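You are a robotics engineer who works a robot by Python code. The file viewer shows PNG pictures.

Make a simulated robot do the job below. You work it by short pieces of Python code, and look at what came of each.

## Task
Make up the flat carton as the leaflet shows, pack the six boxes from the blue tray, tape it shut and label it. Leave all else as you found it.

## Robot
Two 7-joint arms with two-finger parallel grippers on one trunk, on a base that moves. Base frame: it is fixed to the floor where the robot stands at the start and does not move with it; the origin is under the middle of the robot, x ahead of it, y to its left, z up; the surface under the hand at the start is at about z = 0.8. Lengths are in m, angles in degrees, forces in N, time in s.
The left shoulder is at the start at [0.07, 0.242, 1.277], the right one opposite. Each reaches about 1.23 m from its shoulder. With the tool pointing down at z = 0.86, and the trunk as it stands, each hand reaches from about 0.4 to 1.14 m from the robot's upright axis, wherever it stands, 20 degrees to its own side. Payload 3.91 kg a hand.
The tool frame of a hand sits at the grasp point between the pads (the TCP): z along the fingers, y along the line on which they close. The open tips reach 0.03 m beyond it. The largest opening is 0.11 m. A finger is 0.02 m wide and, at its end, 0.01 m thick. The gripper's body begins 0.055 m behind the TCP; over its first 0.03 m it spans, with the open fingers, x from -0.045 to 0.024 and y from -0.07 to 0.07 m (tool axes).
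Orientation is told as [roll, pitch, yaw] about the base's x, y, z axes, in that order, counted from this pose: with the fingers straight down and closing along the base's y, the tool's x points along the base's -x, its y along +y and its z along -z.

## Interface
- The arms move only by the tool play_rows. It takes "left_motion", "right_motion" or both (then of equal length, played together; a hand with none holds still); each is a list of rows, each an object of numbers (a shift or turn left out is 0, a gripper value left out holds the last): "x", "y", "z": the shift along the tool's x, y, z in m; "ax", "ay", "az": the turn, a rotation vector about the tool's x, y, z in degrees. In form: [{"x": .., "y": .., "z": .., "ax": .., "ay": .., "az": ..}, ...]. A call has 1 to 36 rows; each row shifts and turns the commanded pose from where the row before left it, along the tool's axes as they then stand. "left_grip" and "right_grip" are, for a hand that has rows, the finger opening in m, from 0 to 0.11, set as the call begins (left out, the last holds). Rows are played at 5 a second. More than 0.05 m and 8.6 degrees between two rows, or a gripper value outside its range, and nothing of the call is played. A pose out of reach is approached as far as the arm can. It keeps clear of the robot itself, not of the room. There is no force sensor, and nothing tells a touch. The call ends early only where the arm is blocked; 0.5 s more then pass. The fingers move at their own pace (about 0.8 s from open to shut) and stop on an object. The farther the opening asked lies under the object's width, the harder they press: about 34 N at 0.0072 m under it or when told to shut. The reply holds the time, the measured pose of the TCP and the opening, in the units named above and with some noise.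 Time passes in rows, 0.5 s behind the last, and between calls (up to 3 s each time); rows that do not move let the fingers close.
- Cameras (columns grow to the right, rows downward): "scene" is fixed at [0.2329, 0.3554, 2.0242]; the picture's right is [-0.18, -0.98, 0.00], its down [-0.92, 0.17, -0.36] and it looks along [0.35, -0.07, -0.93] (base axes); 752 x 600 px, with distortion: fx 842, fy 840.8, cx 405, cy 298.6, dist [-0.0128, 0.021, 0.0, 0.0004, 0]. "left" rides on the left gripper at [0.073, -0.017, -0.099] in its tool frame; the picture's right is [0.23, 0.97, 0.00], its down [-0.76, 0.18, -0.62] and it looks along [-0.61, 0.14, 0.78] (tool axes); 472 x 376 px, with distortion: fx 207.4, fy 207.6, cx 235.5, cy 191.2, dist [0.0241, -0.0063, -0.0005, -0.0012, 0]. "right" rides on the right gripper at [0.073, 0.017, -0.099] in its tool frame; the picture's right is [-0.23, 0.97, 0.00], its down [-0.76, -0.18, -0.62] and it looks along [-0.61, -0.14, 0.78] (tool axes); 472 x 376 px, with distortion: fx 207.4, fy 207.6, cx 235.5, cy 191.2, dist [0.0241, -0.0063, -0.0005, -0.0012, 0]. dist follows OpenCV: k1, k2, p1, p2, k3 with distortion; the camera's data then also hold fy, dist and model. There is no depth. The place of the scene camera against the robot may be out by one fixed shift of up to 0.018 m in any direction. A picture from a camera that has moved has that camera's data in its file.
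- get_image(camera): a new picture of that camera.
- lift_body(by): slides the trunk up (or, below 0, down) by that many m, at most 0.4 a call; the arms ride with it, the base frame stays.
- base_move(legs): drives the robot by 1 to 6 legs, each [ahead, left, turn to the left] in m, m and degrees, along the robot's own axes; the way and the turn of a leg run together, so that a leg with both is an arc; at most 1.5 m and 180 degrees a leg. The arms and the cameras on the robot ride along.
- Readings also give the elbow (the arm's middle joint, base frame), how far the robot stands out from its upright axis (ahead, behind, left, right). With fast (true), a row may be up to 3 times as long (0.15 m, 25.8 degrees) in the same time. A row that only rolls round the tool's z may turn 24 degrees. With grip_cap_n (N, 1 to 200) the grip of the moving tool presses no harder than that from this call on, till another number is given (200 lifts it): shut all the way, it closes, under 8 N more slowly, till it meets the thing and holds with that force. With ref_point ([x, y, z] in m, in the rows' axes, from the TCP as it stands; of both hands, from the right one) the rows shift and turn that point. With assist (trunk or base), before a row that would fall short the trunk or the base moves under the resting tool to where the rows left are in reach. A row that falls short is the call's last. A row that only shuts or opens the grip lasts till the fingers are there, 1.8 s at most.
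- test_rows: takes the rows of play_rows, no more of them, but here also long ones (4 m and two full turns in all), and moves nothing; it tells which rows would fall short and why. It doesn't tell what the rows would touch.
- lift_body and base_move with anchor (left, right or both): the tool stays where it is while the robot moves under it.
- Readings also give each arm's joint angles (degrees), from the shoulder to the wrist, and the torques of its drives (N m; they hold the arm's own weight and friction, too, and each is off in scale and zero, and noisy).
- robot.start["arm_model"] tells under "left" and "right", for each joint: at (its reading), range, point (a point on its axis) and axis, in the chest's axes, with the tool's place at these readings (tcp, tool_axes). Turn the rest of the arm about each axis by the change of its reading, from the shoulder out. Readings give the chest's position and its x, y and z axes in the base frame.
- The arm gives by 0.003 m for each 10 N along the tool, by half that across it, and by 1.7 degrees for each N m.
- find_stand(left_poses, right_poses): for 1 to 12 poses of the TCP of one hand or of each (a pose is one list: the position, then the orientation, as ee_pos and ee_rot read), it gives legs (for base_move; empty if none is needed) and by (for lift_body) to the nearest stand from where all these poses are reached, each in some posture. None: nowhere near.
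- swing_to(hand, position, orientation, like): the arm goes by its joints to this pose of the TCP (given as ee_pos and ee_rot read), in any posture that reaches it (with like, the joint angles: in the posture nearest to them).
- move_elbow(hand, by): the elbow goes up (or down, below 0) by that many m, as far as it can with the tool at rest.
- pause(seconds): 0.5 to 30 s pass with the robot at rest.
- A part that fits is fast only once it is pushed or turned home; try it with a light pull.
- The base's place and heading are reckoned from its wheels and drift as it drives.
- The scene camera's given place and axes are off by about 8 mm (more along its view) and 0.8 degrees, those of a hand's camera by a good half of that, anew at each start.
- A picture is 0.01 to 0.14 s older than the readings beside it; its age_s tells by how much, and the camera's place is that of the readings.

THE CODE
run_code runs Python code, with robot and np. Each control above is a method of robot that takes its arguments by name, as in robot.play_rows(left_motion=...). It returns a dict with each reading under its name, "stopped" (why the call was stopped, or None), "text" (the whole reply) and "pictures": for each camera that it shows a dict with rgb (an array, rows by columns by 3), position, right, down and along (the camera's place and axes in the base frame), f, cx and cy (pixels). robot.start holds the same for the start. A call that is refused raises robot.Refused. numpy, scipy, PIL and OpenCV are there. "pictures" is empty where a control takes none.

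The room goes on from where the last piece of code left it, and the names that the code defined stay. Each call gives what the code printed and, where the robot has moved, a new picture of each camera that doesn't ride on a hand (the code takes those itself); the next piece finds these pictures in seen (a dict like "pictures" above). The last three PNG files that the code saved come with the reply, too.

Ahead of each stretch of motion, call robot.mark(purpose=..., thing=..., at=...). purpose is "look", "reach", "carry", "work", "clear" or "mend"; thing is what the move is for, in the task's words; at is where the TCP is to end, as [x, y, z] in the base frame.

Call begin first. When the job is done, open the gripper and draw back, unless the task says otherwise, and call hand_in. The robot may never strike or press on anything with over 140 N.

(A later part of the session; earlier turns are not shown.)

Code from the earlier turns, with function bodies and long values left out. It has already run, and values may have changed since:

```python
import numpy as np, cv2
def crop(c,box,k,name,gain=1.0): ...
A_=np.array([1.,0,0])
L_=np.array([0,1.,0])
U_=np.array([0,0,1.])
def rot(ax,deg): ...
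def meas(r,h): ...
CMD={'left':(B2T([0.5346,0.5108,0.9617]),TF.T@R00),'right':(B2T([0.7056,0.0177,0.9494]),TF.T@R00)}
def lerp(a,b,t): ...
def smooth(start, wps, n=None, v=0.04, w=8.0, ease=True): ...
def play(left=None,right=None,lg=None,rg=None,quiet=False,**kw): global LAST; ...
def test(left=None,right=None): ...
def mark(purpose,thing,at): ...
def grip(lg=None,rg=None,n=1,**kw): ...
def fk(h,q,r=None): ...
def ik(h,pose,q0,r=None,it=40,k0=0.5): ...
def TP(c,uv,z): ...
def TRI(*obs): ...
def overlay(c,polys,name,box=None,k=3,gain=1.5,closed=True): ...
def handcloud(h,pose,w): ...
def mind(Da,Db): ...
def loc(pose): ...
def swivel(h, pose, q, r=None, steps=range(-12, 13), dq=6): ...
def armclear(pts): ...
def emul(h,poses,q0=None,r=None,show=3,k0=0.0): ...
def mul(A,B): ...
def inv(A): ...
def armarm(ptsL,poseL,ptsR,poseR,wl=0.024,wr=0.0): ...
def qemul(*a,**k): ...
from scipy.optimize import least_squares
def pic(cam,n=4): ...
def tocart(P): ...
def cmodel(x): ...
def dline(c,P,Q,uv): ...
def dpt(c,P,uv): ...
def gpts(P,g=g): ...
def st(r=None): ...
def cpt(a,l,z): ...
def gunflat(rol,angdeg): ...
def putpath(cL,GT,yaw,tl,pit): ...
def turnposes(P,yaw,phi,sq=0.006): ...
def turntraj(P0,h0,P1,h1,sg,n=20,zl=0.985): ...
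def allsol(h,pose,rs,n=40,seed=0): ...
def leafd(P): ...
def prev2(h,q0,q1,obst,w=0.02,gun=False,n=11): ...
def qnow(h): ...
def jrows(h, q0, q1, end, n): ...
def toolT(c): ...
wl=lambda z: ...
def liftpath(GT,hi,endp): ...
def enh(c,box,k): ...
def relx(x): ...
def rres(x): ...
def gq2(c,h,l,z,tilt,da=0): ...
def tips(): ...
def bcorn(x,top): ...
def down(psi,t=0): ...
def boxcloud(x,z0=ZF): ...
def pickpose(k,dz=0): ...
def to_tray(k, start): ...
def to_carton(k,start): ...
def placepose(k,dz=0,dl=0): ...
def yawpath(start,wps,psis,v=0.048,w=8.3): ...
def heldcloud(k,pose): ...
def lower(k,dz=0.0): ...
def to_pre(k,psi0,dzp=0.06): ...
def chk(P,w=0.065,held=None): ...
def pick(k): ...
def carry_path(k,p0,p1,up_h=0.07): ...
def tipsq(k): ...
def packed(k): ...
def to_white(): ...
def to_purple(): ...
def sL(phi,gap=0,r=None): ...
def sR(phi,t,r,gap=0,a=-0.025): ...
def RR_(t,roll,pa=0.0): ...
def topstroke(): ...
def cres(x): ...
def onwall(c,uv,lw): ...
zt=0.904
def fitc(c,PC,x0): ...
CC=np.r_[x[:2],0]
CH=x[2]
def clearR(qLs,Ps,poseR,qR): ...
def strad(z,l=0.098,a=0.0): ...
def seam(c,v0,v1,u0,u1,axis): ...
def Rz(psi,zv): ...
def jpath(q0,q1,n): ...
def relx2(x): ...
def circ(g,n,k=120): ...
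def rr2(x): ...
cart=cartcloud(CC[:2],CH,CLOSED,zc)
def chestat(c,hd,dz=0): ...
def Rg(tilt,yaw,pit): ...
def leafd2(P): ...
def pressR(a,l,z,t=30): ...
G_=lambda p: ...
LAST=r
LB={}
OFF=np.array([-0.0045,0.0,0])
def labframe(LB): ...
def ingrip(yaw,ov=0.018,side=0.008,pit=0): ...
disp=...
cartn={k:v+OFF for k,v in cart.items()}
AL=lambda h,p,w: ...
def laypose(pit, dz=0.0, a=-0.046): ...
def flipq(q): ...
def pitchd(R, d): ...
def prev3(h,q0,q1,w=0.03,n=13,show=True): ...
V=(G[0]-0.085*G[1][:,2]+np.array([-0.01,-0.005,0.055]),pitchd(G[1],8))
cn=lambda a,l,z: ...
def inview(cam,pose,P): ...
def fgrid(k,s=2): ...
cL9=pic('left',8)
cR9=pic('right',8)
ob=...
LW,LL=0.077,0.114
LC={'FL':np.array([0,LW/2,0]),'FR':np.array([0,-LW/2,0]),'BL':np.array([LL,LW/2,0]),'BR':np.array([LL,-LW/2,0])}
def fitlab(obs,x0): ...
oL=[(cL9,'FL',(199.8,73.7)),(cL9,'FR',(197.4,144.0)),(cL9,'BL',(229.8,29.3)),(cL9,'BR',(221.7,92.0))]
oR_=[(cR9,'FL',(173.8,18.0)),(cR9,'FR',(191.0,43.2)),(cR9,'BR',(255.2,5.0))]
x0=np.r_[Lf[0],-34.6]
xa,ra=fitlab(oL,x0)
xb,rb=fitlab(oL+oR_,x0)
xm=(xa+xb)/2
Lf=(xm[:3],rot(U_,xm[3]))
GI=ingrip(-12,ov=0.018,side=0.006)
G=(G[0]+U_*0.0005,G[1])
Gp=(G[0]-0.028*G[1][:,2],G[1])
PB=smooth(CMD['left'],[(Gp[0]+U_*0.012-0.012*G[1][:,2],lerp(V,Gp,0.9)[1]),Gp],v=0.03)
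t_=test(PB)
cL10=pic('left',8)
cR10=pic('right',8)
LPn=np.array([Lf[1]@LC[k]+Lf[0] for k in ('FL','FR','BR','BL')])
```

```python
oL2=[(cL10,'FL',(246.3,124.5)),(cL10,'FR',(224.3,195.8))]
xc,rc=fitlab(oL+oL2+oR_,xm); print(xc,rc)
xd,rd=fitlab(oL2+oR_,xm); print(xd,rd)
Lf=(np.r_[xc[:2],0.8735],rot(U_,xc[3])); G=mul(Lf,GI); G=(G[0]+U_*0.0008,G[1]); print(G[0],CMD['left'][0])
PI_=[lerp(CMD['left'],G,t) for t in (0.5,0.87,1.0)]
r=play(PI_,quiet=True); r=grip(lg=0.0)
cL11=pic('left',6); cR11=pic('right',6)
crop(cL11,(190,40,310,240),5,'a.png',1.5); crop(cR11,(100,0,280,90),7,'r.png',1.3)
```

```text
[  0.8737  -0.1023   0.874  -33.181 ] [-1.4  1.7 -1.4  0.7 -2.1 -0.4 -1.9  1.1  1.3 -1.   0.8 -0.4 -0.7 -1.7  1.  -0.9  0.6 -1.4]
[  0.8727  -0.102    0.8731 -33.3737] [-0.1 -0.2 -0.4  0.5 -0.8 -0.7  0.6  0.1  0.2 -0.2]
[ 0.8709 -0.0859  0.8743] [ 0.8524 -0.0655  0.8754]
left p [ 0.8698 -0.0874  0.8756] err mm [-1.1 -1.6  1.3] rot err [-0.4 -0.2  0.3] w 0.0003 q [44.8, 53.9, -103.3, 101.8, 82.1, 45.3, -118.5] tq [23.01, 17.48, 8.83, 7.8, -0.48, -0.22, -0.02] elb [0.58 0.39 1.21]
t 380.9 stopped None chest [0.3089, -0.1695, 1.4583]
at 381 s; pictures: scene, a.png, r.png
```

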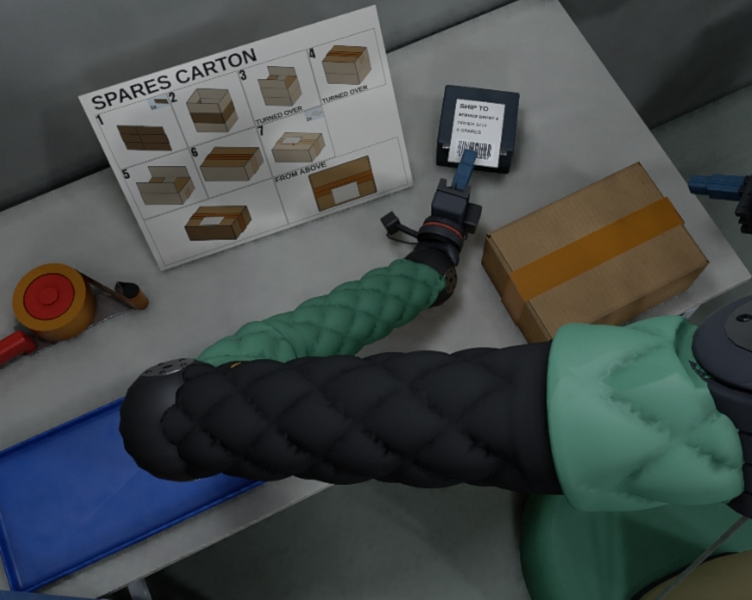

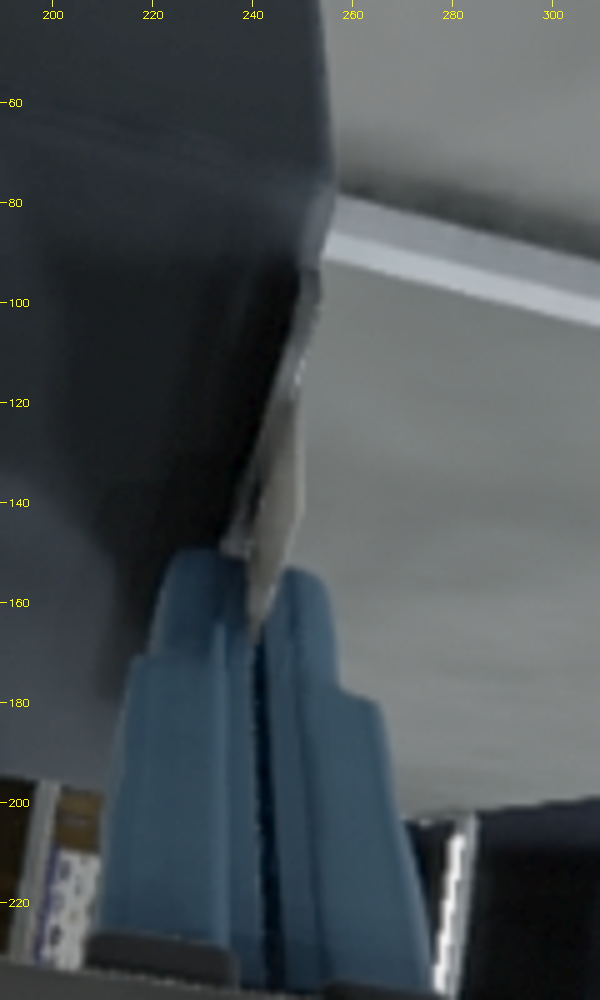

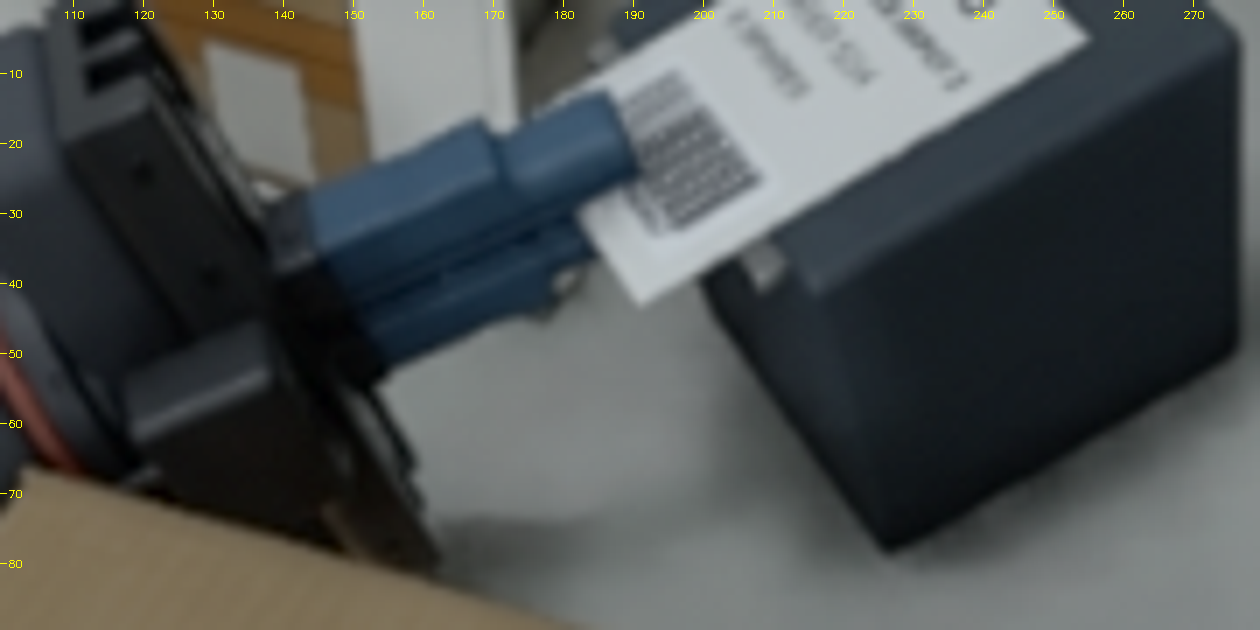

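```python
GM=meas(LAST,'left'); c0=CMD['left']; bk=-(c0[1][:,2]+Lf[1][:,0]); bk/=np.linalg.norm(bk)
P1=[(c0[0]+bk*b+U_*u,c0[1]) for b,u in ((0.002,0.003),(0.006,0.008),(0.014,0.017),(0.024,0.030),(0.032,0.042))]
mark('carry','label (off the dispenser)',P1[-1][0])
r=play(P1)
cL12=pic('left',6); cR12=pic('right',6); cs12=pic('scene',6)
crop(cL12,(0,0,472,376),2,'l.png',1.4); crop(cR12,(60,0,300,100),5,'r.png',1.3); crop(cs12,(390,70,550,230),6,'s.png',1.3)
```

```text
left p [ 0.8465 -0.0646  0.9145] err mm [ 0.4  1.  -1.8] rot err [-0.1  0.1  0.4] w 0.0003 q [45.7, 59.1, -103.5, 108.4, 83.0, 44.2, -120.4] tq [23.42, 17.98, 10.28, 9.4, -0.93, 0.21, -0.19] elb [0.56 0.42 1.24]
t 382.3 stopped None chest [0.309, -0.169, 1.4585]
at 382 s; pictures: scene, l.png, r.png, s.png
```

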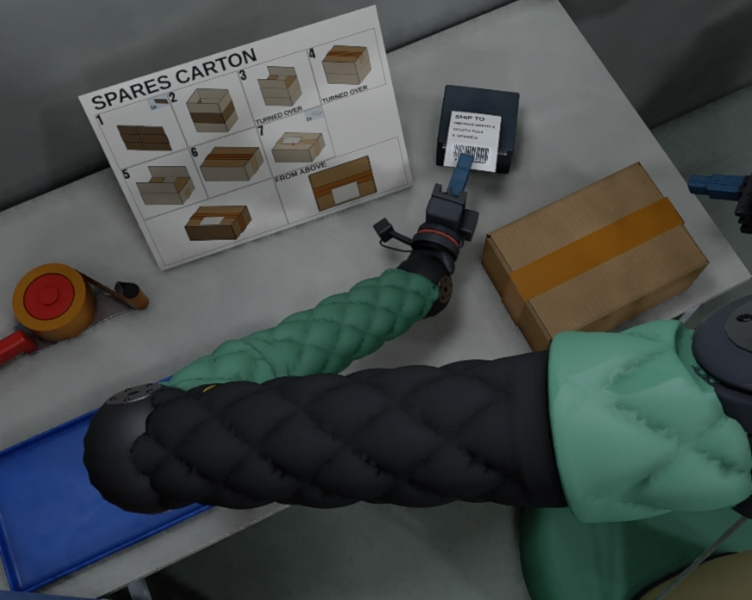

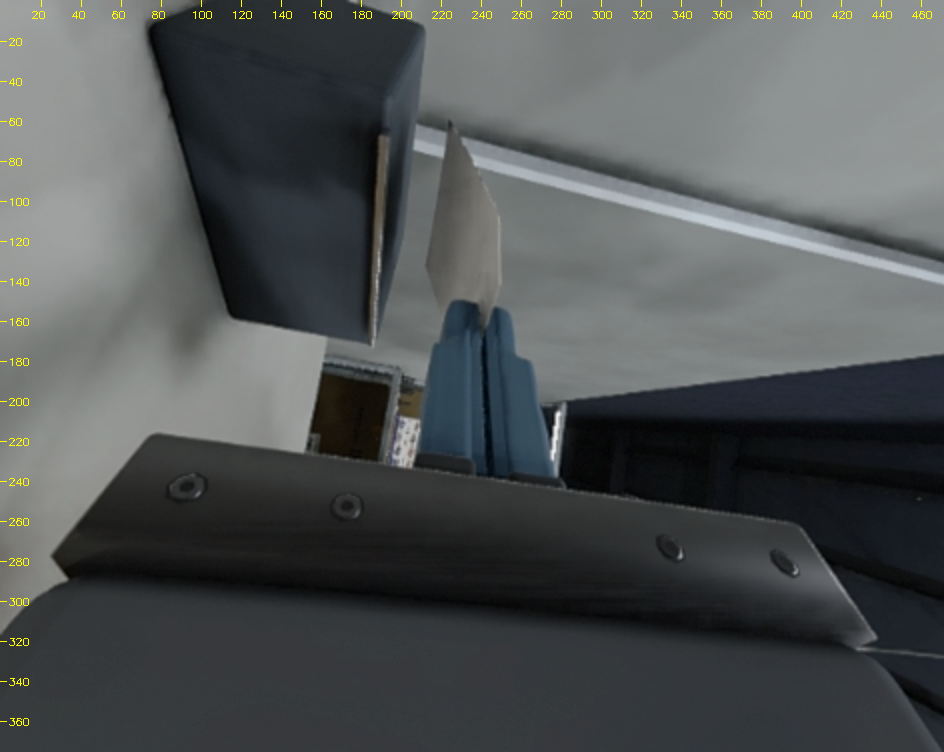

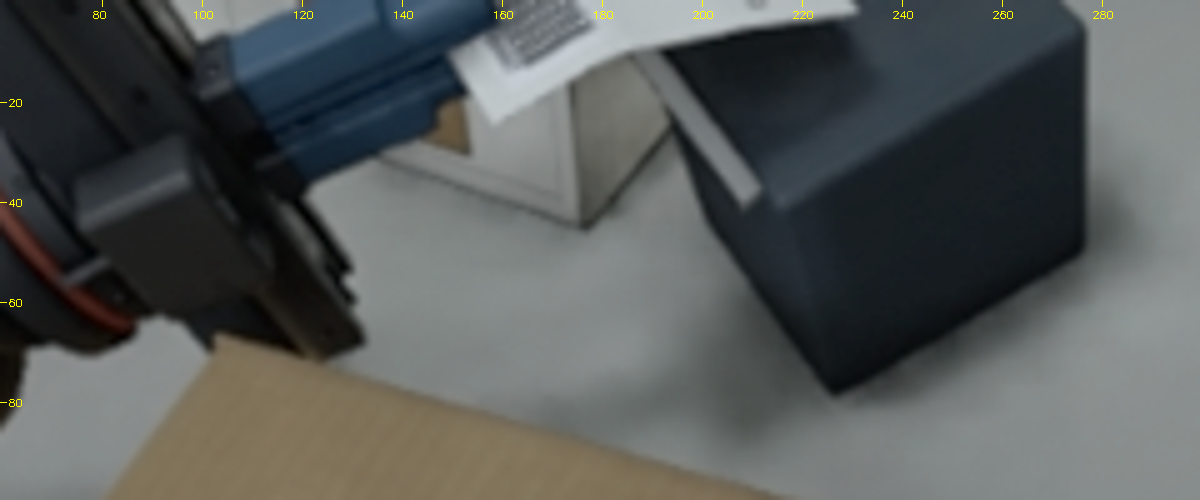

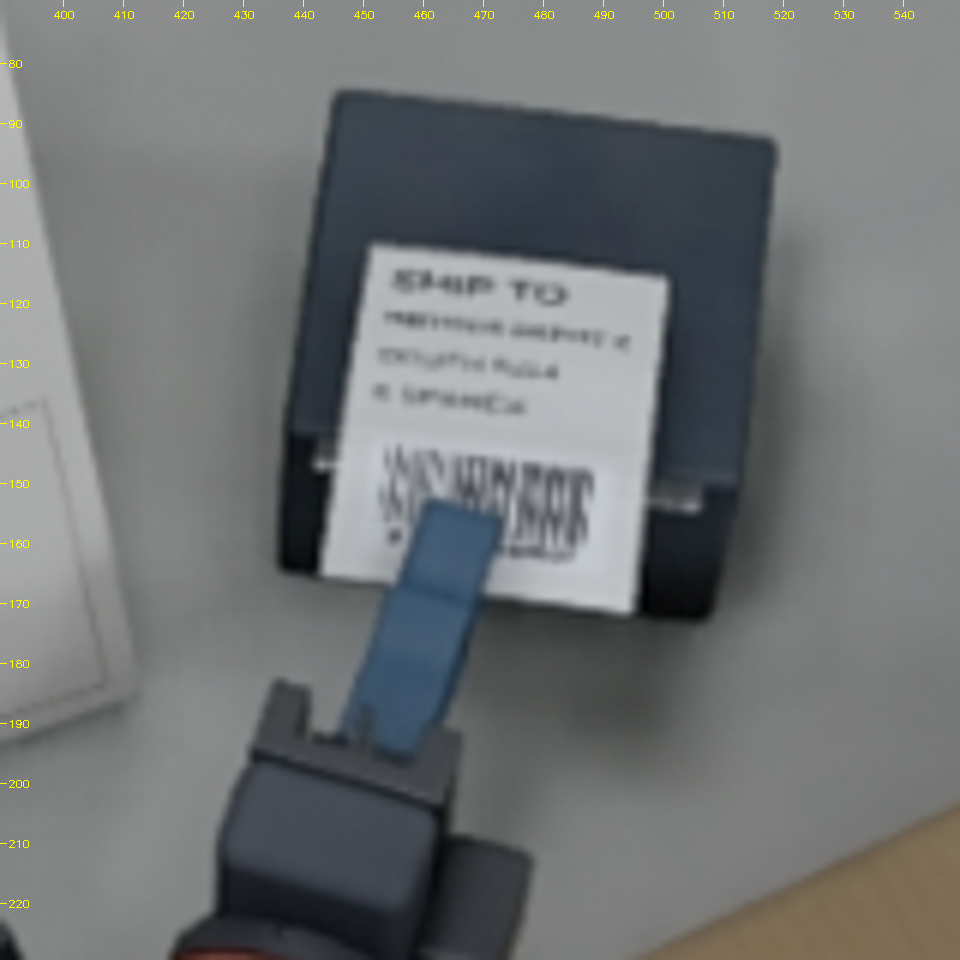

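```python
crop(cL12,(200,50,265,175),9,'l.png',1.2); crop(cR12,(140,0,245,35),12,'r.png',1.2); crop(cs12,(435,100,510,180),12,'s.png',1.2)
Lin=mul(inv(GM),(np.r_[xd[:2],GM[0][2]],rot(U_,xd[3]))); print(Lin, np.degrees(np.arctan2(Lin[1][0,0],Lin[1][2,0])))
```

```text
(array([-0.0082, -0.0001,  0.0124]), array([[ 0.2002,  0.9798, -0.0017],
       [-0.0065,  0.0031,  1.    ],
       [ 0.9797, -0.2001,  0.007 ]])) 11.546222137947879
at 382 s; pictures: l.png, r.png, s.png
```

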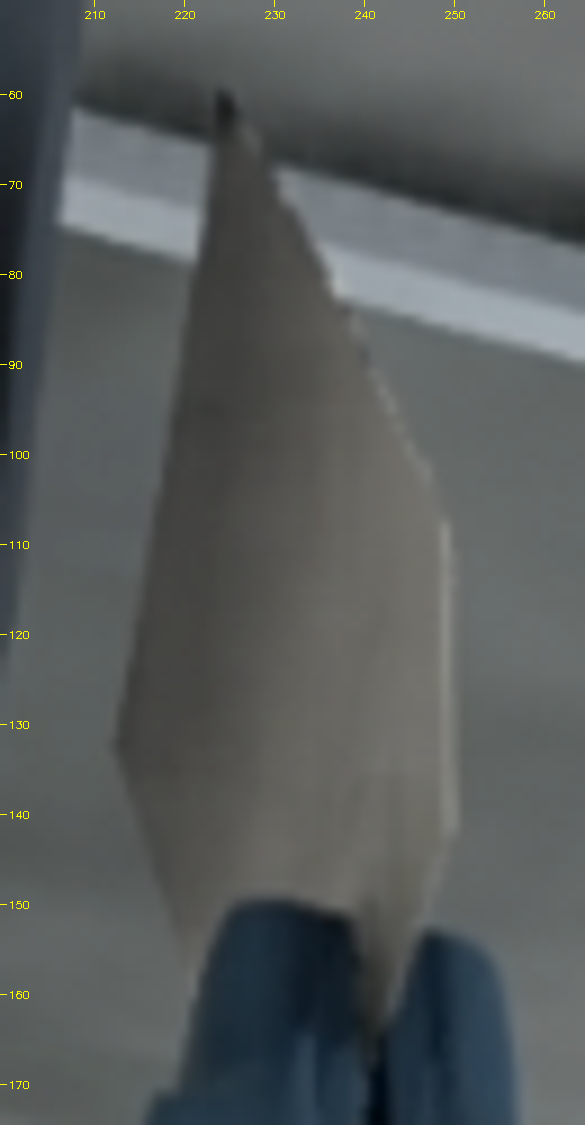

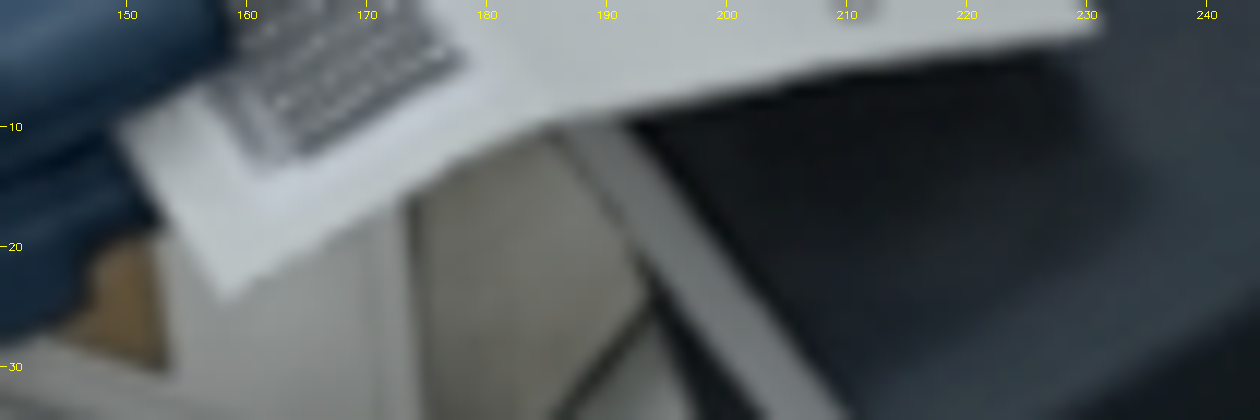

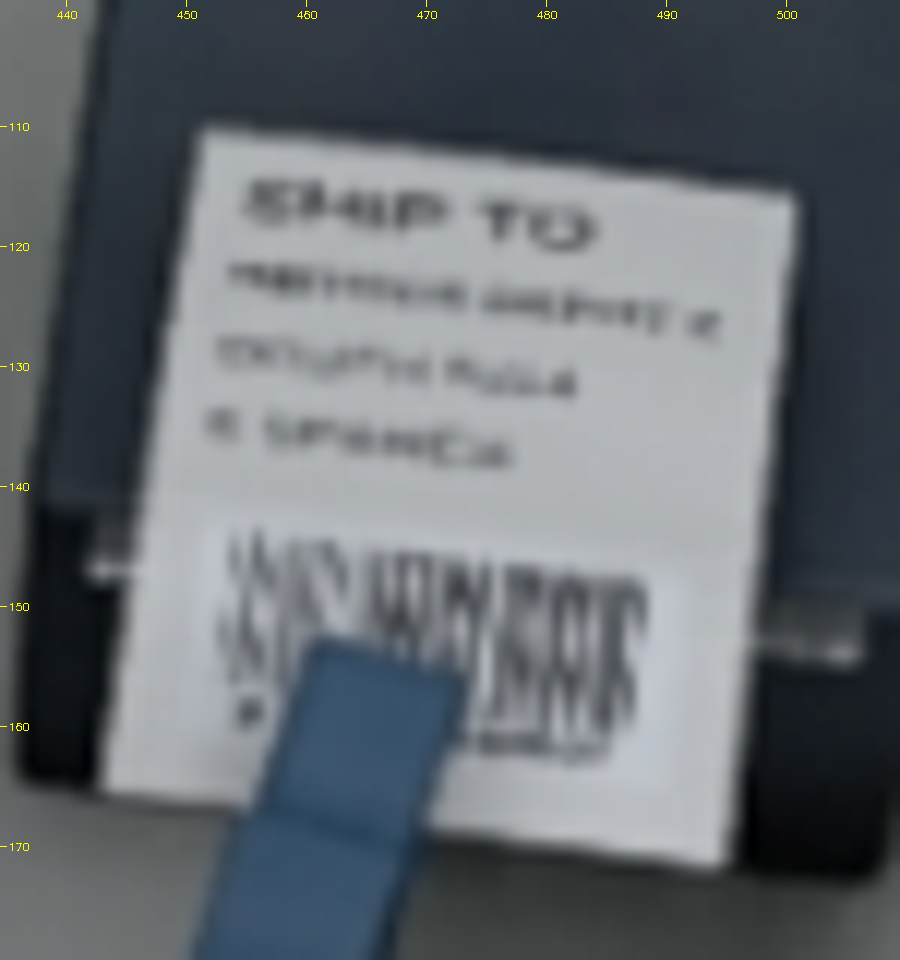

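```python
def labpts(pose,th):
    # pose: label frame at the held edge; th: bends (deg, down positive) at the two folds
    p=np.zeros(3); a=0; out={}
    for i in range(4):
        out['L%d'%i]=pose[1]@(p+[0,LW/2,0])+pose[0]; out['R%d'%i]=pose[1]@(p-[0,LW/2,0])+pose[0]
        if 1<=i<=2: a+=np.radians(th[i-1])
        p=p+LL/3*np.array([np.cos(a),0,-np.sin(a)])
    return out
def linx(x): return mul(Lin,(np.array([x[0],x[1],0]),rot(U_,x[2])@rot(L_,x[3])))
Hm=meas(LAST,'left')
ob=[(cL12,'L0',(250.2,142.0),1),(cL12,'L1',(249.6,106.5),0.7),(cL12,'L3',(224,59),1),(cL12,'R3',(212,132),1),(cR12,'R0',(158.3,24.7),0.6),(cR12,'R1',(185.5,9.8),0.4),(cR12,'R3',(231.5,2.2),0.6)]
obs_s=[('L0',(442.7,165.5)),('R0',(495,172)),('L3',(451,109.7)),('R3',(501,115.5))]
def f(x):
    P=labpts(mul(Hm,linx(x)),x[4:6]); r=[w*dpt(c,P[k],np.array(uv)) for c,k,uv,w in ob]
    r+=[dpt(cs12,P[k],np.array(uv))+x[6:8] for k,uv in obs_s]
    return np.concatenate(r+[[x[3]/2]])
s=least_squares(f,[0,0,0,0,15,5,0,0],x_scale=[.001,.001,1,1,1,1,1,1]); print(s.x,f(s.x).round(1))
xl=s.x; P=labpts(mul(Hm,linx(xl)),xl[4:6]); print({k:v.round(4) for k,v in P.items()})
poly=[P[k] for k in ('L0','L1','L2','L3','R3','R2','R1','R0')]
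overlay(cL12,[poly],'l.png',(190,40,280,190),7,1.3)
# carton, from the right camera and the scene camera
crop(cR12,(0,50,300,270),5,'r.png',1.4); crop(cs12,(470,150,720,360),6,'s.png',1.3)
```

```text
[-0.0012 -0.0009 -0.8696 -2.2577 17.9011  0.0059 -1.2254 -0.7757] [-4.6 -0.6 -1.3 -0.3 -0.1 -1.3 -0.6  1.7 -0.9 -0.6 -2.  -0.5 -0.6 -1.7  0.2  0.1 -0.  -0.2  0.   0.1 -0.2  0.  -1.1]
{'L0': array([ 0.8695, -0.0473,  0.9144]), 'R0': array([ 0.8263, -0.1111,  0.9145]), 'L1': array([ 0.901 , -0.0686,  0.9156]), 'R1': array([ 0.8578, -0.1324,  0.9157]), 'L2': array([ 0.9312, -0.0891,  0.9051]), 'R2': array([ 0.888 , -0.1529,  0.9052]), 'L3': array([ 0.9614, -0.1096,  0.8946]), 'R3': array([ 0.9182, -0.1734,  0.8947])}
at 382 s; pictures: l.png, r.png, s.png
```

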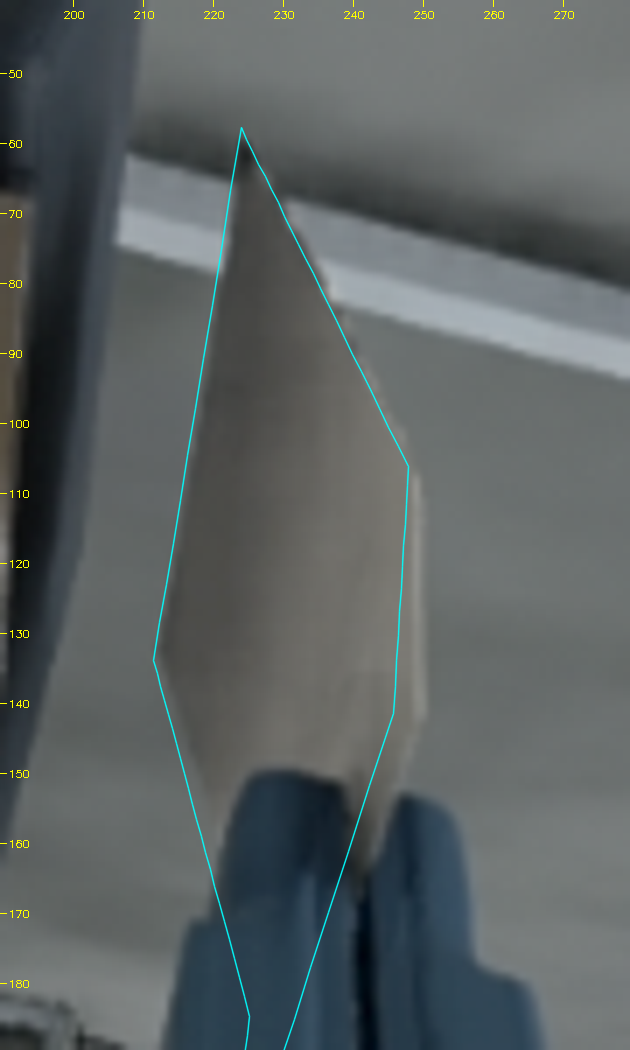

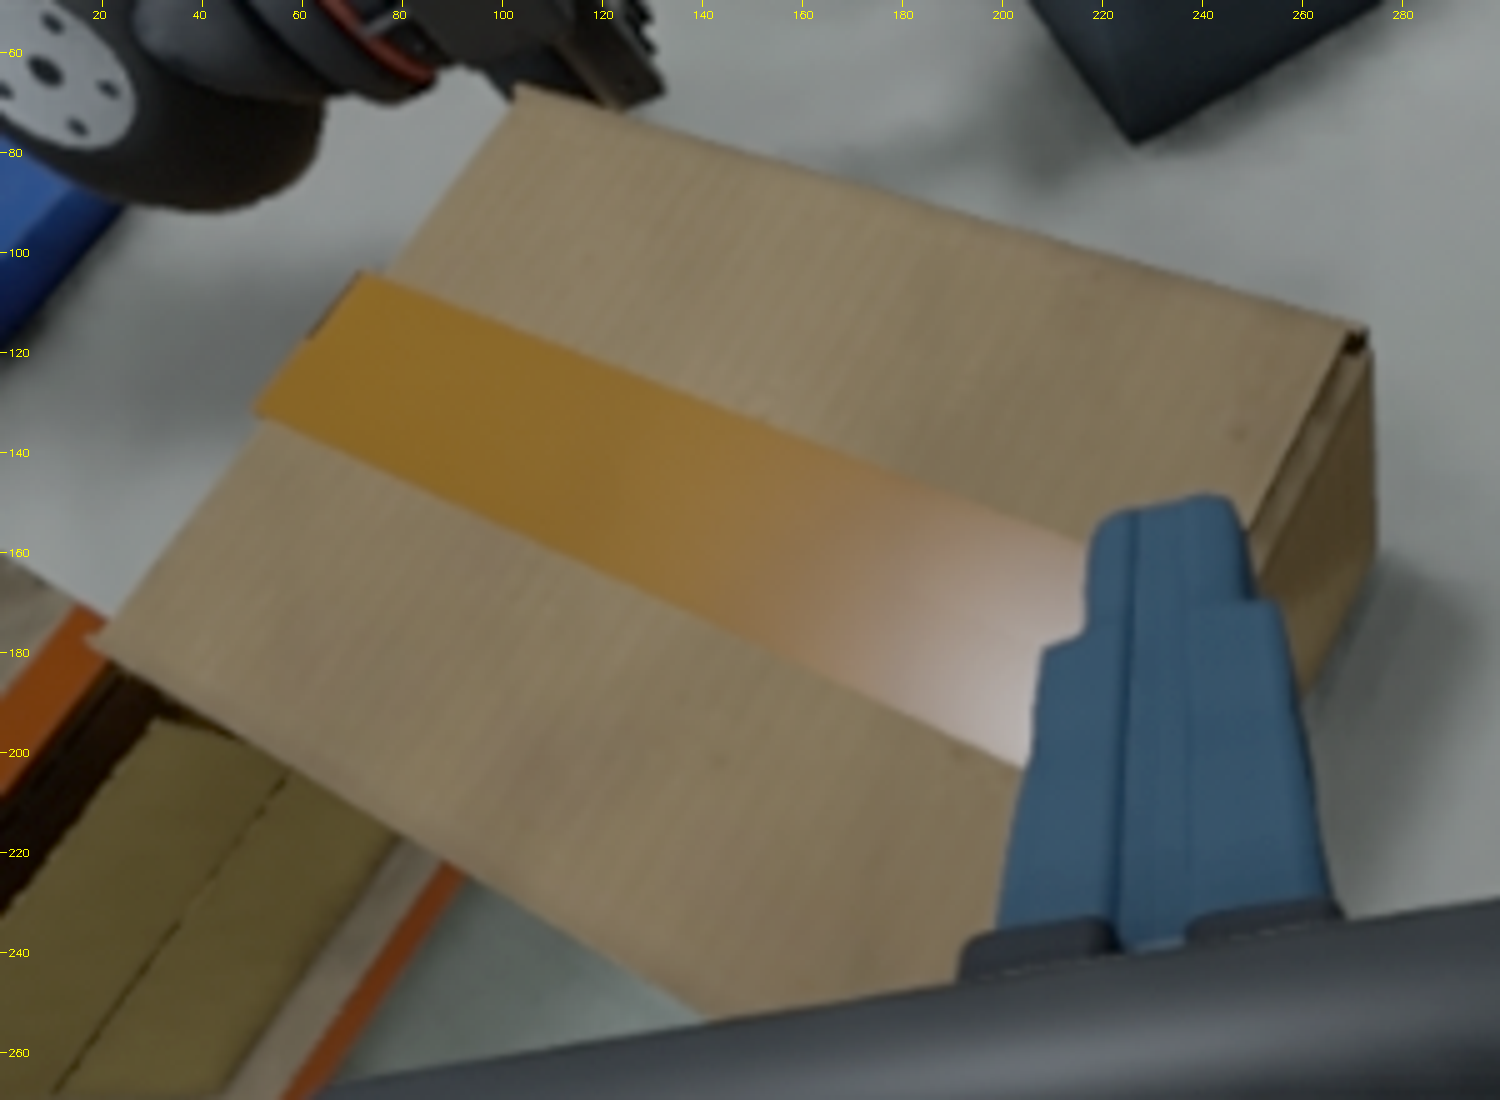

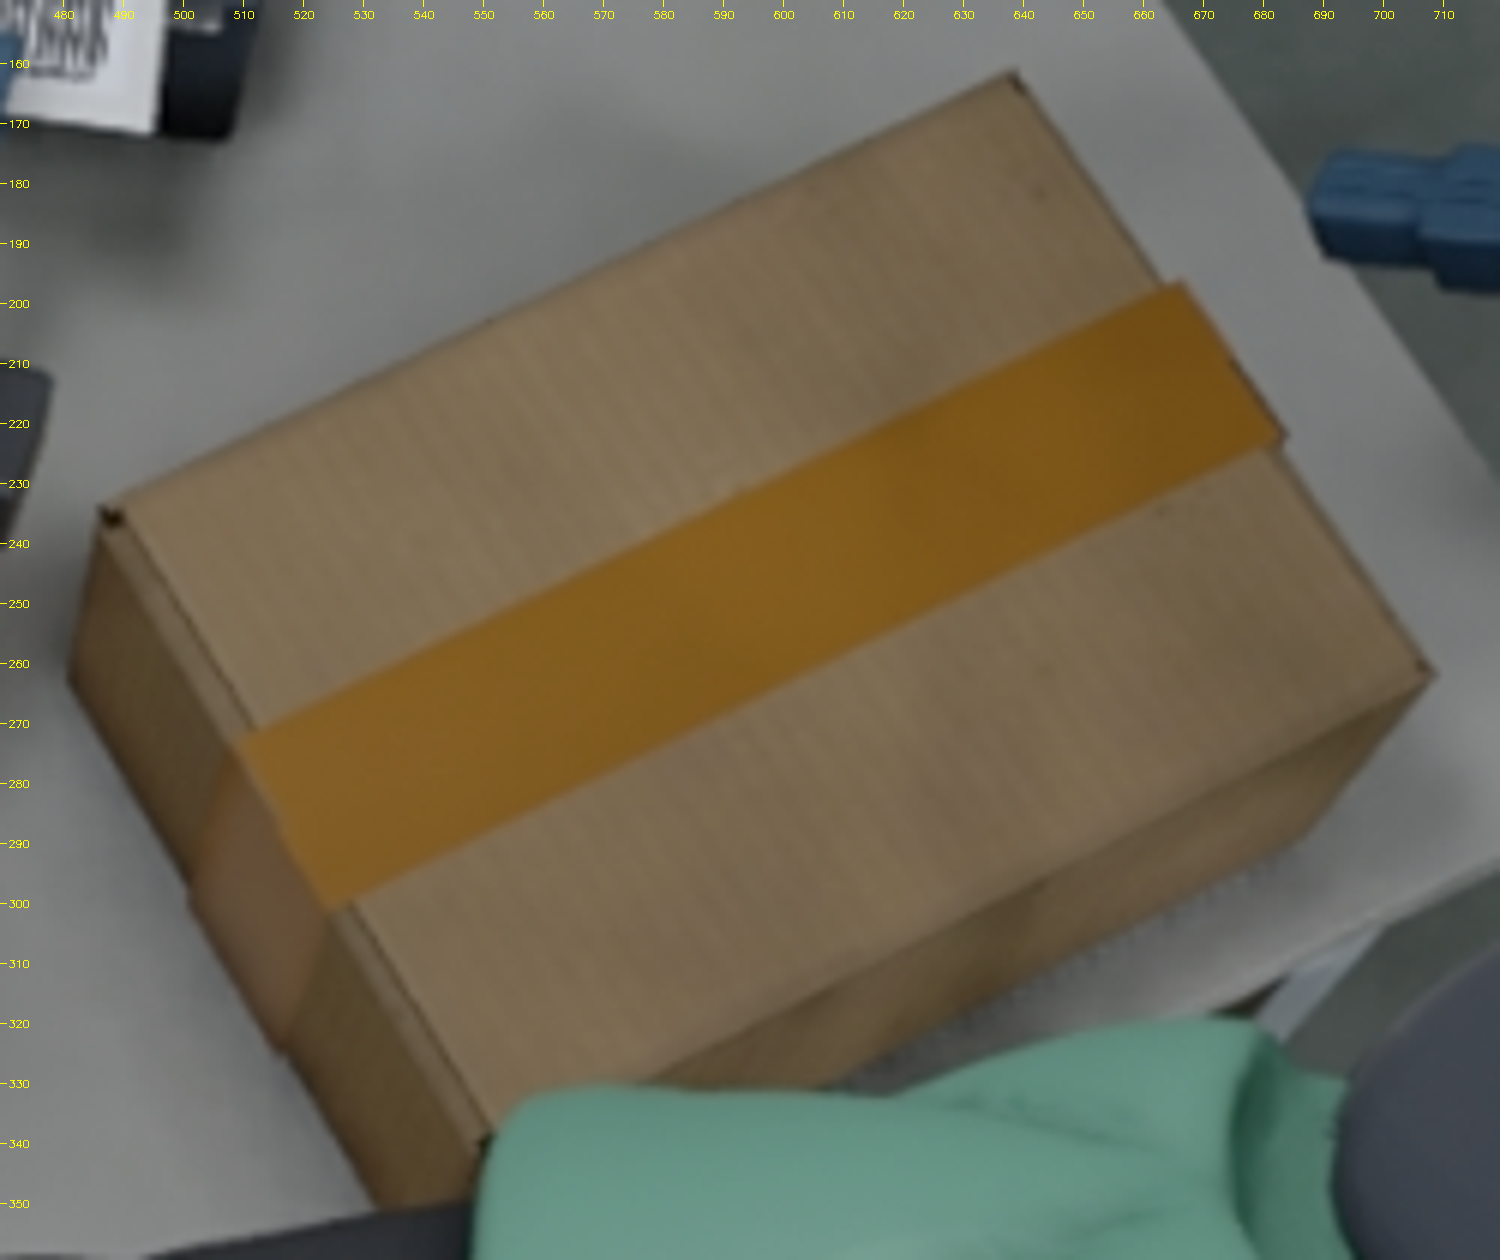

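```python
def cres(x,use):
    m=cmodel([x[0],x[1],x[2],-0.0019,0.9035,0,0,0,0]); r=[]
    if 'R' in use: r+=[dpt(cR12,P,np.array(u)) for P,u in ((m['fw'][0],(102.6,66.3)),(m['fw'][1],(273,114.8)),(m['nw'][0],(16.3,177.2)))]+[[dline(cR12,m['nw'][0],m['nw'][1],np.array((141,253.)))]]
    if 'S' in use: r+=[dpt(cs12,P,np.array(u))+xl[6:8] for P,u in ((m['fw'][0],(485.6,233.5)),(m['fw'][1],(638.3,160.8)),(m['nw'][1],(708.5,262)))]
    return np.concatenate(r)
for use in ('R','S','RS'):
    s=least_squares(cres,[0.657,-0.187,1.27],x_scale=[.001,.001,1],args=(use,)); print(use,s.x,cres(s.x,use).round(1))
CCold,CHold=CC.copy(),CH
CC=np.array([s.x[0],s.x[1],0]); CH=s.x[2]
cartn={k:(v-CCold)@rot(U_,CH-CHold).T+CC for k,v in cart.items()}
print('tape edges',tocart(TP(cR12,np.array([[72,103.5],[50,131],[216,158],[204,203.]]),zt)))
LinF=mul(Lin,(np.array([xl[0],xl[1],0]),rot(U_,xl[2])))
AC=-0.046
def layH(pit,beta,dz=0.0,a=AC,l3=-0.057):
    # hand pose: tab pitched by pit, the two far parts as one chord at beta, far edge at l3
    cb,sb=np.cos(np.radians(beta)),np.sin(np.radians(beta)); u=np.array([0,-np.cos(np.radians(pit)),-np.sin(np.radians(pit))])
    h1=np.array([a,l3+2*LL/3*cb,zt+dz+2*LL/3*sb]); P=loc((h1-LL/3*u,np.c_[u,A_,np.cross(u,A_)]))
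    return mul(P,inv(LinF))
top={'top':np.array([cpt(a,l,zt) for a in np.linspace(-.093,.093,63) for l in np.linspace(-.133,.133,90)])}
for pit,be in ((20,35),(24,28),(30,18),(35,8),(37,2),(40,2)):
    Hh=layH(pit,be); print(pit,be,Hh[0],mind(handcloud('left',Hh,0.0),top)[:3],mind(handcloud('left',Hh,0.006),top)[:1])
c0=CMD['left']; Hh=layH(20,35,0.015)
for fr,pf in ((0.35,0.35),(0.5,0.1)):
    Rm=lerp(c0,layH(0,0),fr)[1]; Rm=pitchd(Rm,20*pf)
    PC_=smooth(c0,[(np.array([0.81,-0.06,0.985]),lerp(c0,(c0[0],Rm),0.4)[1]),(np.array([0.74,-0.085,1.0]),Rm),(Hh[0]+U_*0.015,Hh[1]),Hh],v=0.035,w=7); o3=emul('left',PC_,show=1)
    print([mind(handcloud('left',p,0),cartn)[0][0] for p in PC_],[round(1000*(min(v[2] for v in labpts(mul(p,LinF),(16,4)).values())-zt)) for p in PC_])
    o4=emul('left',[layH(p,b) for p,b in ((20,35),(24,28),(30,18),(35,8),(37,2))],o3[-1][0],show=1)
```

```text
R [ 0.6588 -0.1868  1.1852] [ 0.  -1.3  0.5 -0.6 -0.5  0.5 -0.7]
S [ 0.6584 -0.1862  1.2242] [ 0.3 -0.2 -0.5 -0.3  0.2  0.5]
RS [ 0.6587 -0.1866  1.1821] [-0.1 -1.3  0.2 -0.6 -0.7  0.5 -0.8  0.4 -0.5 -0.4 -0.6  0.3  0.2]
tape edges [[ 0.0228  0.1295  0.904 ]
 [-0.0231  0.1309  0.904 ]
 [ 0.0241 -0.0968  0.904 ]
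 [-0.0236 -0.1088  0.904 ]]
20 35 [ 0.623  -0.1375  0.9638] [(20, 'body', 'top'), (41, 'fing', 'top'), (53, 'cam', 'top')] [(20, 'body', 'top')]
24 28 [ 0.6229 -0.1339  0.959 ] [(20, 'body', 'top'), (35, 'fing', 'top'), (55, 'cam', 'top')] [(20, 'body', 'top')]
30 18 [ 0.6228 -0.131   0.9512] [(19, 'body', 'top'), (24, 'fing', 'top'), (56, 'cam', 'top')] [(19, 'body', 'top')]
35 8 [ 0.6228 -0.1302  0.9418] [(13, 'fing', 'top'), (16, 'body', 'top'), (54, 'cam', 'top')] [(11, 'fing', 'top')]
37 2 [ 0.6228 -0.1305  0.9352] [(6, 'fing', 'top'), (12, 'body', 'top'), (50, 'cam', 'top')] [(4, 'fing', 'top')]
40 2 [ 0.6228 -0.132   0.9371] [(7, 'fing', 'top'), (18, 'body', 'top'), (56, 'cam', 'top')] [(4, 'fing', 'top')]
0 [  47.   61. -104.  110.   81.   42. -119.] err 0.000 m 34 elb [0.55 0.43 1.25] (np.float64(0.084), 'table')
1 [  50.   64. -105.  114.   79.   38. -117.] err 0.000 m 30 elb [0.54 0.45 1.28] (np.float64(0.106), 'upright')
2 [  52.   66. -107.  118.   75.   34. -114.] err 0.000 m 26 elb [0.53 0.46 1.3 ] (np.float64(0.094), 'upright')
3 [  54.   68. -109.  121.   71.   31. -111.] err 0.000 m 23 elb [0.53 0.46 1.31] (np.float64(0.089), 'upright')
4 [  56.   68. -112.  123.   64.   27. -107.] err 0.000 m 21 elb [0.53 0.47 1.32] (np.float64(0.086), 'beam_hi')
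5 [  60.   68. -116.  124.   55.   24.  -99.] err 0.000 m 20 elb [0.54 0.46 1.33] (np.float64(0.087), 'beam_hi')
6 [  66.   67. -122.  125.   46.   23.  -91.] err 0.000 m 19 elb [0.56 0.46 1.34] (np.float64(0.094), 'beam_hi')
7 [  72.   64. -129.  126.   38.   22.  -84.] err 0.000 m 18 elb [0.58 0.45 1.36] (np.float64(0.107), 'beam_hi')
8 [  78.   61. -136.  127.   32.   21.  -78.] err 0.000 m 11 elb [0.61 0.43 1.38] (np.float64(0.131), 'upright')
9 [  82.   57. -142.  127.   28.   21.  -75.] err 0.000 m 5 elb [0.65 0.41 1.39] (np.float64(0.166), 'upright')
10 [  82.   55. -143.  126.   27.   22.  -75.] err 0.000 m 4 elb [0.66 0.4  1.39] (np.float64(0.18), 'upright')
left min clearance (np.float64(0.084), 'table') at 0 min margin 4 max err 0.000
[16, 27, 36, 43, 47, 49, 49, 50, 50, 48, 36] [4, 31, 50, 54, 55, 49, 43, 38, 33, 26, 12]
0 [  80.   55. -142.  125.   27.   22.  -75.] err 0.000 m 5 elb [0.66 0.4  1.37] (np.float64(0.173), 'table')
1 [  82.   54. -144.  125.   27.   18.  -74.] err 0.000 m 3 elb [0.67 0.4  1.38] (np.float64(0.181), 'table')
2 [  84.   53. -146.  126.   28.   13.  -72.] err 0.000 m 1 elb [0.68 0.39 1.4 ] (np.float64(0.19), 'table')
3 [  85.   51. -146.  127.   28.    8.  -71.] err 0.009 m 1 elb [0.69 0.38 1.4 ] (np.float64(0.198), 'table')
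4 [  85.   50. -146.  127.   28.    6.  -70.] err 0.011 m 1 elb [0.7  0.37 1.4 ] (np.float64(0.197), 'table')
left min clearance (np.float64(0.173), 'table') at 0 min margin 1 max err 0.011
0 [  48.   61. -104.  110.   80.   42. -117.] err 0.000 m 34 elb [0.55 0.43 1.25] (np.float64(0.081), 'table')
1 [  50.   63. -106.  113.   75.   39. -113.] err 0.000 m 31 elb [0.55 0.44 1.28] (np.float64(0.109), 'upright')
2 [  54.   66. -108.  116.   68.   37. -106.] err 0.000 m 28 elb [0.54 0.45 1.3 ] (np.float64(0.098), 'upright')
3 [  56.   66. -112.  117.   59.   36. -100.] err 0.000 m 27 elb [0.54 0.46 1.31] (np.float64(0.095), 'upright')
4 [  60.   66. -116.  119.   51.   35.  -94.] err 0.000 m 25 elb [0.55 0.46 1.32] (np.float64(0.094), 'beam_hi')
5 [  63.   66. -120.  121.   44.   32.  -88.] err 0.000 m 23 elb [0.56 0.46 1.33] (np.float64(0.096), 'beam_hi')
6 [  67.   65. -124.  122.   38.   29.  -84.] err 0.000 m 22 elb [0.57 0.45 1.34] (np.float64(0.101), 'beam_hi')
7 [  72.   64. -129.  124.   32.   26.  -79.] err 0.000 m 18 elb [0.59 0.45 1.36] (np.float64(0.111), 'beam_hi')
8 [  77.   61. -135.  126.   27.   23.  -74.] err 0.000 m 12 elb [0.61 0.44 1.37] (np.float64(0.13), 'upright')
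9 [  81.   58. -140.  127.   24.   21.  -71.] err 0.000 m 7 elb [0.64 0.42 1.38] (np.float64(0.158), 'upright')
10 [  80.   56. -141.  126.   23.   21.  -71.] err 0.000 m 6 elb [0.65 0.41 1.38] (np.float64(0.17), 'upright')
left min clearance (np.float64(0.081), 'table') at 0 min margin 6 max err 0.000
[16, 29, 34, 40, 43, 44, 46, 47, 48, 47, 36] [4, 32, 55, 61, 65, 61, 52, 44, 36, 26, 12]
0 [  78.   56. -140.  125.   23.   21.  -72.] err 0.000 m 7 elb [0.65 0.4  1.37] (np.float64(0.173), 'table')
1 [  80.   55. -142.  125.   23.   18.  -70.] err 0.000 m 5 elb [0.66 0.4  1.38] (np.float64(0.181), 'table')
2 [  83.   54. -144.  126.   23.   12.  -68.] err 0.000 m 3 elb [0.67 0.39 1.39] (np.float64(0.19), 'table')
3 [  85.   52. -146.  127.   24.    8.  -67.] err 0.000 m 1 elb [0.69 0.38 1.4 ] (np.float64(0.195), 'table')
4 [  85.   51. -146.  127.   24.    6.  -66.] err 0.003 m 1 elb [0.69 0.37 1.4 ] (np.float64(0.194), 'table')
left min clearance (np.float64(0.173), 'table') at 0 min margin 1 max err 0.003
at 382 s; pictures: none, as the robot has not moved
```

```python
OBS={'cart':np.vstack(list(cartn.values())+[top['top']]),'disp':disp['disp']}
def labcloud(p,th=(16,4)):
    P=labpts(mul(p,LinF),th); return np.vstack([np.linspace(np.linspace(P['L%d'%i],P['L%d'%(i+1)],6),np.linspace(P['R%d'%i],P['R%d'%(i+1)],6),8).reshape(-1,3) for i in range(3)])
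def prev4(q0,q1,n=11,show=True):
    p0=fk('left',q0)[0]; p1=fk('left',q1)[0]; res=[]
    for t in np.linspace(0,1,n):
        p,R,pts,_=fk('left',np.array(q0)+(np.array(q1)-q0)*t); c=handcloud('left',(p,R),0); al=np.vstack(list(c.values())); m=mind(c,OBS)[0]; ml=mind({'lab':labcloud((p,R))},OBS)[0]
        res.append((armclear(pts)[0],leafd2(al-OFF),m[0]/1000,ml[0]/1000))
        if show: print(p.round(3),'z',R[:,2].round(2),'y',R[:,1].round(2),'elb',pts[3].round(2),np.round(res[-1],3),m[1:],ml[2])
    print('min arm,leaf,hand,label',np.min(res,0).round(3))
Hh=layH(18,35,0.02); qh,e,pts=ik('left',Hh,[20,62,-68,124,-55,40,0],k0=0)
sw=swivel('left',Hh,qh,steps=range(-8,9),dq=8)
LAY=[layH(p,b) for p,b in ((20,35),(24,28),(30,18),(35,8),(38,2))]
for k,(q,e,pts) in sw.items():
    if k%2==0:
        o=qemul('left',LAY,q); print(k,q.round(0),pts[3].round(2),'->',o[-1][0].round(0),o[-1][2][3].round(2),min(armclear(x[2])[0] for x in o)); prev4(qnow('left'),q,show=False)
prev4(qnow('left'),sw[0][0])
```

```text
-8 [-21.  26.  -7. 126. -88.  80.  17.] [0.19 0.23 0.99] -> [ -19.   30.  -13.  127. -106.   81.   27.] [0.22 0.26 1.  ] 0.162
min arm,leaf,hand,label [0.066 0.11  0.001 0.019]
-6 [-17.  41. -19. 126. -80.  63.  15.] [0.25 0.34 1.05] -> [ -12.   45.  -26.  127. -100.   65.   31.] [0.29 0.36 1.07] 0.173
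min arm,leaf,hand,label [0.066 0.11  0.001 0.019]
-4 [ -8.  54. -34. 126. -71.  49.  10.] [0.33 0.41 1.12] -> [ -0.  56. -43. 127. -96.  51.  33.] [0.37 0.42 1.14] 0.173
min arm,leaf,hand,label [0.066 0.11  0.    0.019]
-2 [  4.  61. -50. 126. -63.  40.   4.] [0.39 0.44 1.18] -> [ 14.  62. -61. 127. -92.  41.  34.] [0.43 0.44 1.19] 0.123
min arm,leaf,hand,label [0.066 0.11  0.001 0.019]
0 [ 17.  65. -66. 126. -54.  33.  -2.] [0.44 0.46 1.22] -> [ 30.  64. -80. 127. -89.  33.  34.] [0.48 0.45 1.23] 0.1
min arm,leaf,hand,label [0.066 0.11  0.    0.019]
2 [ 31.  66. -82. 126. -44.  29. -10.] [0.48 0.46 1.25] -> [  51.   64. -104.  127.  -84.   23.   33.] [0.55 0.45 1.28] 0.095
min arm,leaf,hand,label [0.066 0.11  0.001 0.019]
4 [ 44.  66. -97. 126. -33.  25. -20.] [0.51 0.46 1.28] -> [  75.   57. -133.  127.  -63.    9.   18.] [0.64 0.41 1.36] 0.099
min arm,leaf,hand,label [0.066 0.11  0.    0.019]
6 [  58.   65. -113.  126.  -18.   22.  -34.] [0.55 0.45 1.31] -> [  81.   54. -141.  127.  -29.    5.  -14.] [0.67 0.39 1.38] 0.109
min arm,leaf,hand,label [0.066 0.11  0.001 0.019]
8 [  68.   62. -125.  126.   -1.   21.  -49.] [0.59 0.44 1.34] -> [  83.   52. -144.  127.   -5.    4.  -37.] [0.68 0.38 1.39] 0.129
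min arm,leaf,hand,label [0.066 0.11  0.001 0.019]
[ 0.841 -0.067  0.92 ] z [ 0.71 -0.71  0.01] y [-0.01 -0.    1.  ] elb [0.56 0.42 1.24] [0.066 0.11  0.007 0.025] ('body', 'cart') disp
[ 0.813 -0.092  0.946] z [ 0.6  -0.8   0.09] y [-0.02  0.1   0.99] elb [0.54 0.42 1.23] [0.076 0.128 0.002 0.058] ('body', 'cart') cart
[ 0.783 -0.112  0.968] z [ 0.47 -0.87  0.15] y [-0.01  0.17  0.99] elb [0.53 0.43 1.23] [0.086 0.141 0.    0.07 ] ('body', 'cart') cart
[ 0.753 -0.127  0.985] z [ 0.34 -0.92  0.19] y [0.02 0.2  0.98] elb [0.52 0.43 1.22] [0.097 0.156 0.004 0.083] ('body', 'cart') cart
[ 0.722 -0.138  0.997] z [ 0.21 -0.96  0.19] y [0.04 0.2  0.98] elb [0.51 0.43 1.22] [0.108 0.172 0.014 0.09 ] ('body', 'cart') cart
[ 0.694 -0.145  1.003] z [ 0.08 -0.98  0.16] y [0.07 0.16 0.98] elb [0.5  0.44 1.22] [0.114 0.19  0.022 0.089] ('body', 'cart') cart
[ 0.669 -0.149  1.004] z [-0.02 -0.99  0.1 ] y [0.08 0.1  0.99] elb [0.48 0.44 1.22] [0.111 0.206 0.029 0.084] ('body', 'cart') cart
[ 0.649 -0.15   1.002] z [-0.1  -0.99  0.02] y [0.07 0.01 1.  ] elb [0.47 0.44 1.21] [0.109 0.219 0.034 0.072] ('body', 'cart') cart
[ 0.634 -0.148  0.996] z [-0.16 -0.98 -0.08] y [ 0.06 -0.09  0.99] elb [0.46 0.45 1.21] [0.108 0.23  0.035 0.056] ('body', 'cart') cart
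[ 0.625 -0.143  0.989] z [-0.18 -0.97 -0.19] y [ 0.04 -0.2   0.98] elb [0.45 0.45 1.21] [0.107 0.238 0.035 0.037] ('body', 'cart') cart
[ 0.623 -0.137  0.982] z [-0.17 -0.94 -0.3 ] y [ 0.01 -0.3   0.95] elb [0.44 0.46 1.22] [0.108 0.243 0.036 0.019] ('body', 'cart') cart
min arm,leaf,hand,label [0.066 0.11  0.    0.019]
at 382 s; pictures: none, as the robot has not moved
```

```python
c0=CMD['left']; M=(np.array([0.80,-0.07,0.99]),rot(U_,-8)@c0[1])
PC_=smooth(c0,[(np.array([0.835,-0.058,0.96]),c0[1]),M],v=0.035); o3=emul('left',PC_,show=0); print(len(PC_),o3[-1][0].round(0),[mind(handcloud('left',p,0),OBS)[0][0] for p in PC_])
qh=sw[-2][0]; prev4(o3[-1][0],qh)
ptsR=fk('right',qnow('right'))[2]
print('arm-arm',armarm(fk('left',qh)[2],Hh,ptsR,CMD['right'],0,0))
print('chest dist of wrist/elbow',fk('left',qh)[2].round(2))
```

```text
left min clearance (np.float64(0.08), 'table') at 0 min margin 26 max err 0.000
4 [  50.   65. -106.  118.   76.   38. -115.] [13, 27, 22, 28]
[ 0.8  -0.07  0.99] z [ 0.6 -0.8  0. ] y [ 0. -0.  1.] elb [0.53 0.45 1.29] [0.099 0.171 0.028 0.089] ('body', 'cart') cart
[ 0.777 -0.096  1.011] z [ 0.49 -0.86  0.1 ] y [-0.02  0.1   0.99] elb [0.53 0.45 1.27] [0.101 0.178 0.041 0.11 ] ('body', 'cart') cart
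[ 0.751 -0.117  1.028] z [ 0.37 -0.91  0.17] y [-0.02  0.17  0.98] elb [0.52 0.45 1.26] [0.102 0.186 0.05  0.125] ('body', 'cart') cart
[ 0.724 -0.133  1.04 ] z [ 0.25 -0.95  0.21] y [-0.    0.21  0.98] elb [0.5  0.45 1.24] [0.104 0.197 0.056 0.136] ('body', 'cart') cart
[ 0.698 -0.144  1.047] z [ 0.12 -0.97  0.22] y [0.01 0.22 0.98] elb [0.49 0.45 1.23] [0.106 0.21  0.059 0.142] ('body', 'cart') cart
[ 0.674 -0.152  1.047] z [ 0.01 -0.98  0.19] y [0.03 0.19 0.98] elb [0.48 0.45 1.22] [0.108 0.222 0.062 0.14 ] ('body', 'cart') cart
[ 0.653 -0.156  1.042] z [-0.08 -0.99  0.14] y [0.03 0.14 0.99] elb [0.46 0.44 1.21] [0.111 0.233 0.063 0.128] ('body', 'cart') cart
[ 0.637 -0.157  1.032] z [-0.15 -0.99  0.06] y [0.03 0.05 1.  ] elb [0.44 0.44 1.2 ] [0.116 0.241 0.061 0.109] ('body', 'cart') cart
[ 0.626 -0.154  1.018] z [-0.19 -0.98 -0.05] y [ 0.02 -0.06  1.  ] elb [0.43 0.44 1.19] [0.123 0.245 0.056 0.082] ('body', 'cart') cart
[ 0.621 -0.148  1.001] z [-0.19 -0.97 -0.17] y [ 0.01 -0.18  0.98] elb [0.41 0.44 1.18] [0.131 0.245 0.046 0.051] ('body', 'cart') cart
[ 0.623 -0.137  0.982] z [-0.17 -0.94 -0.3 ] y [ 0.01 -0.3   0.95] elb [0.39 0.44 1.18] [0.142 0.243 0.036 0.019] ('body', 'cart') cart
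min arm,leaf,hand,label [0.099 0.171 0.028 0.019]
arm-arm [0.355 0.255 0.31  0.154]
chest dist of wrist/elbow [[ 0.32 -0.1   1.46]
 [ 0.32 -0.01  1.46]
 [ 0.33  0.13  1.38]
 [ 0.39  0.44  1.18]
 [ 0.48  0.33  1.11]
 [ 0.65  0.04  1.04]
 [ 0.65 -0.01  1.02]]
at 382 s; pictures: none, as the robot has not moved
```

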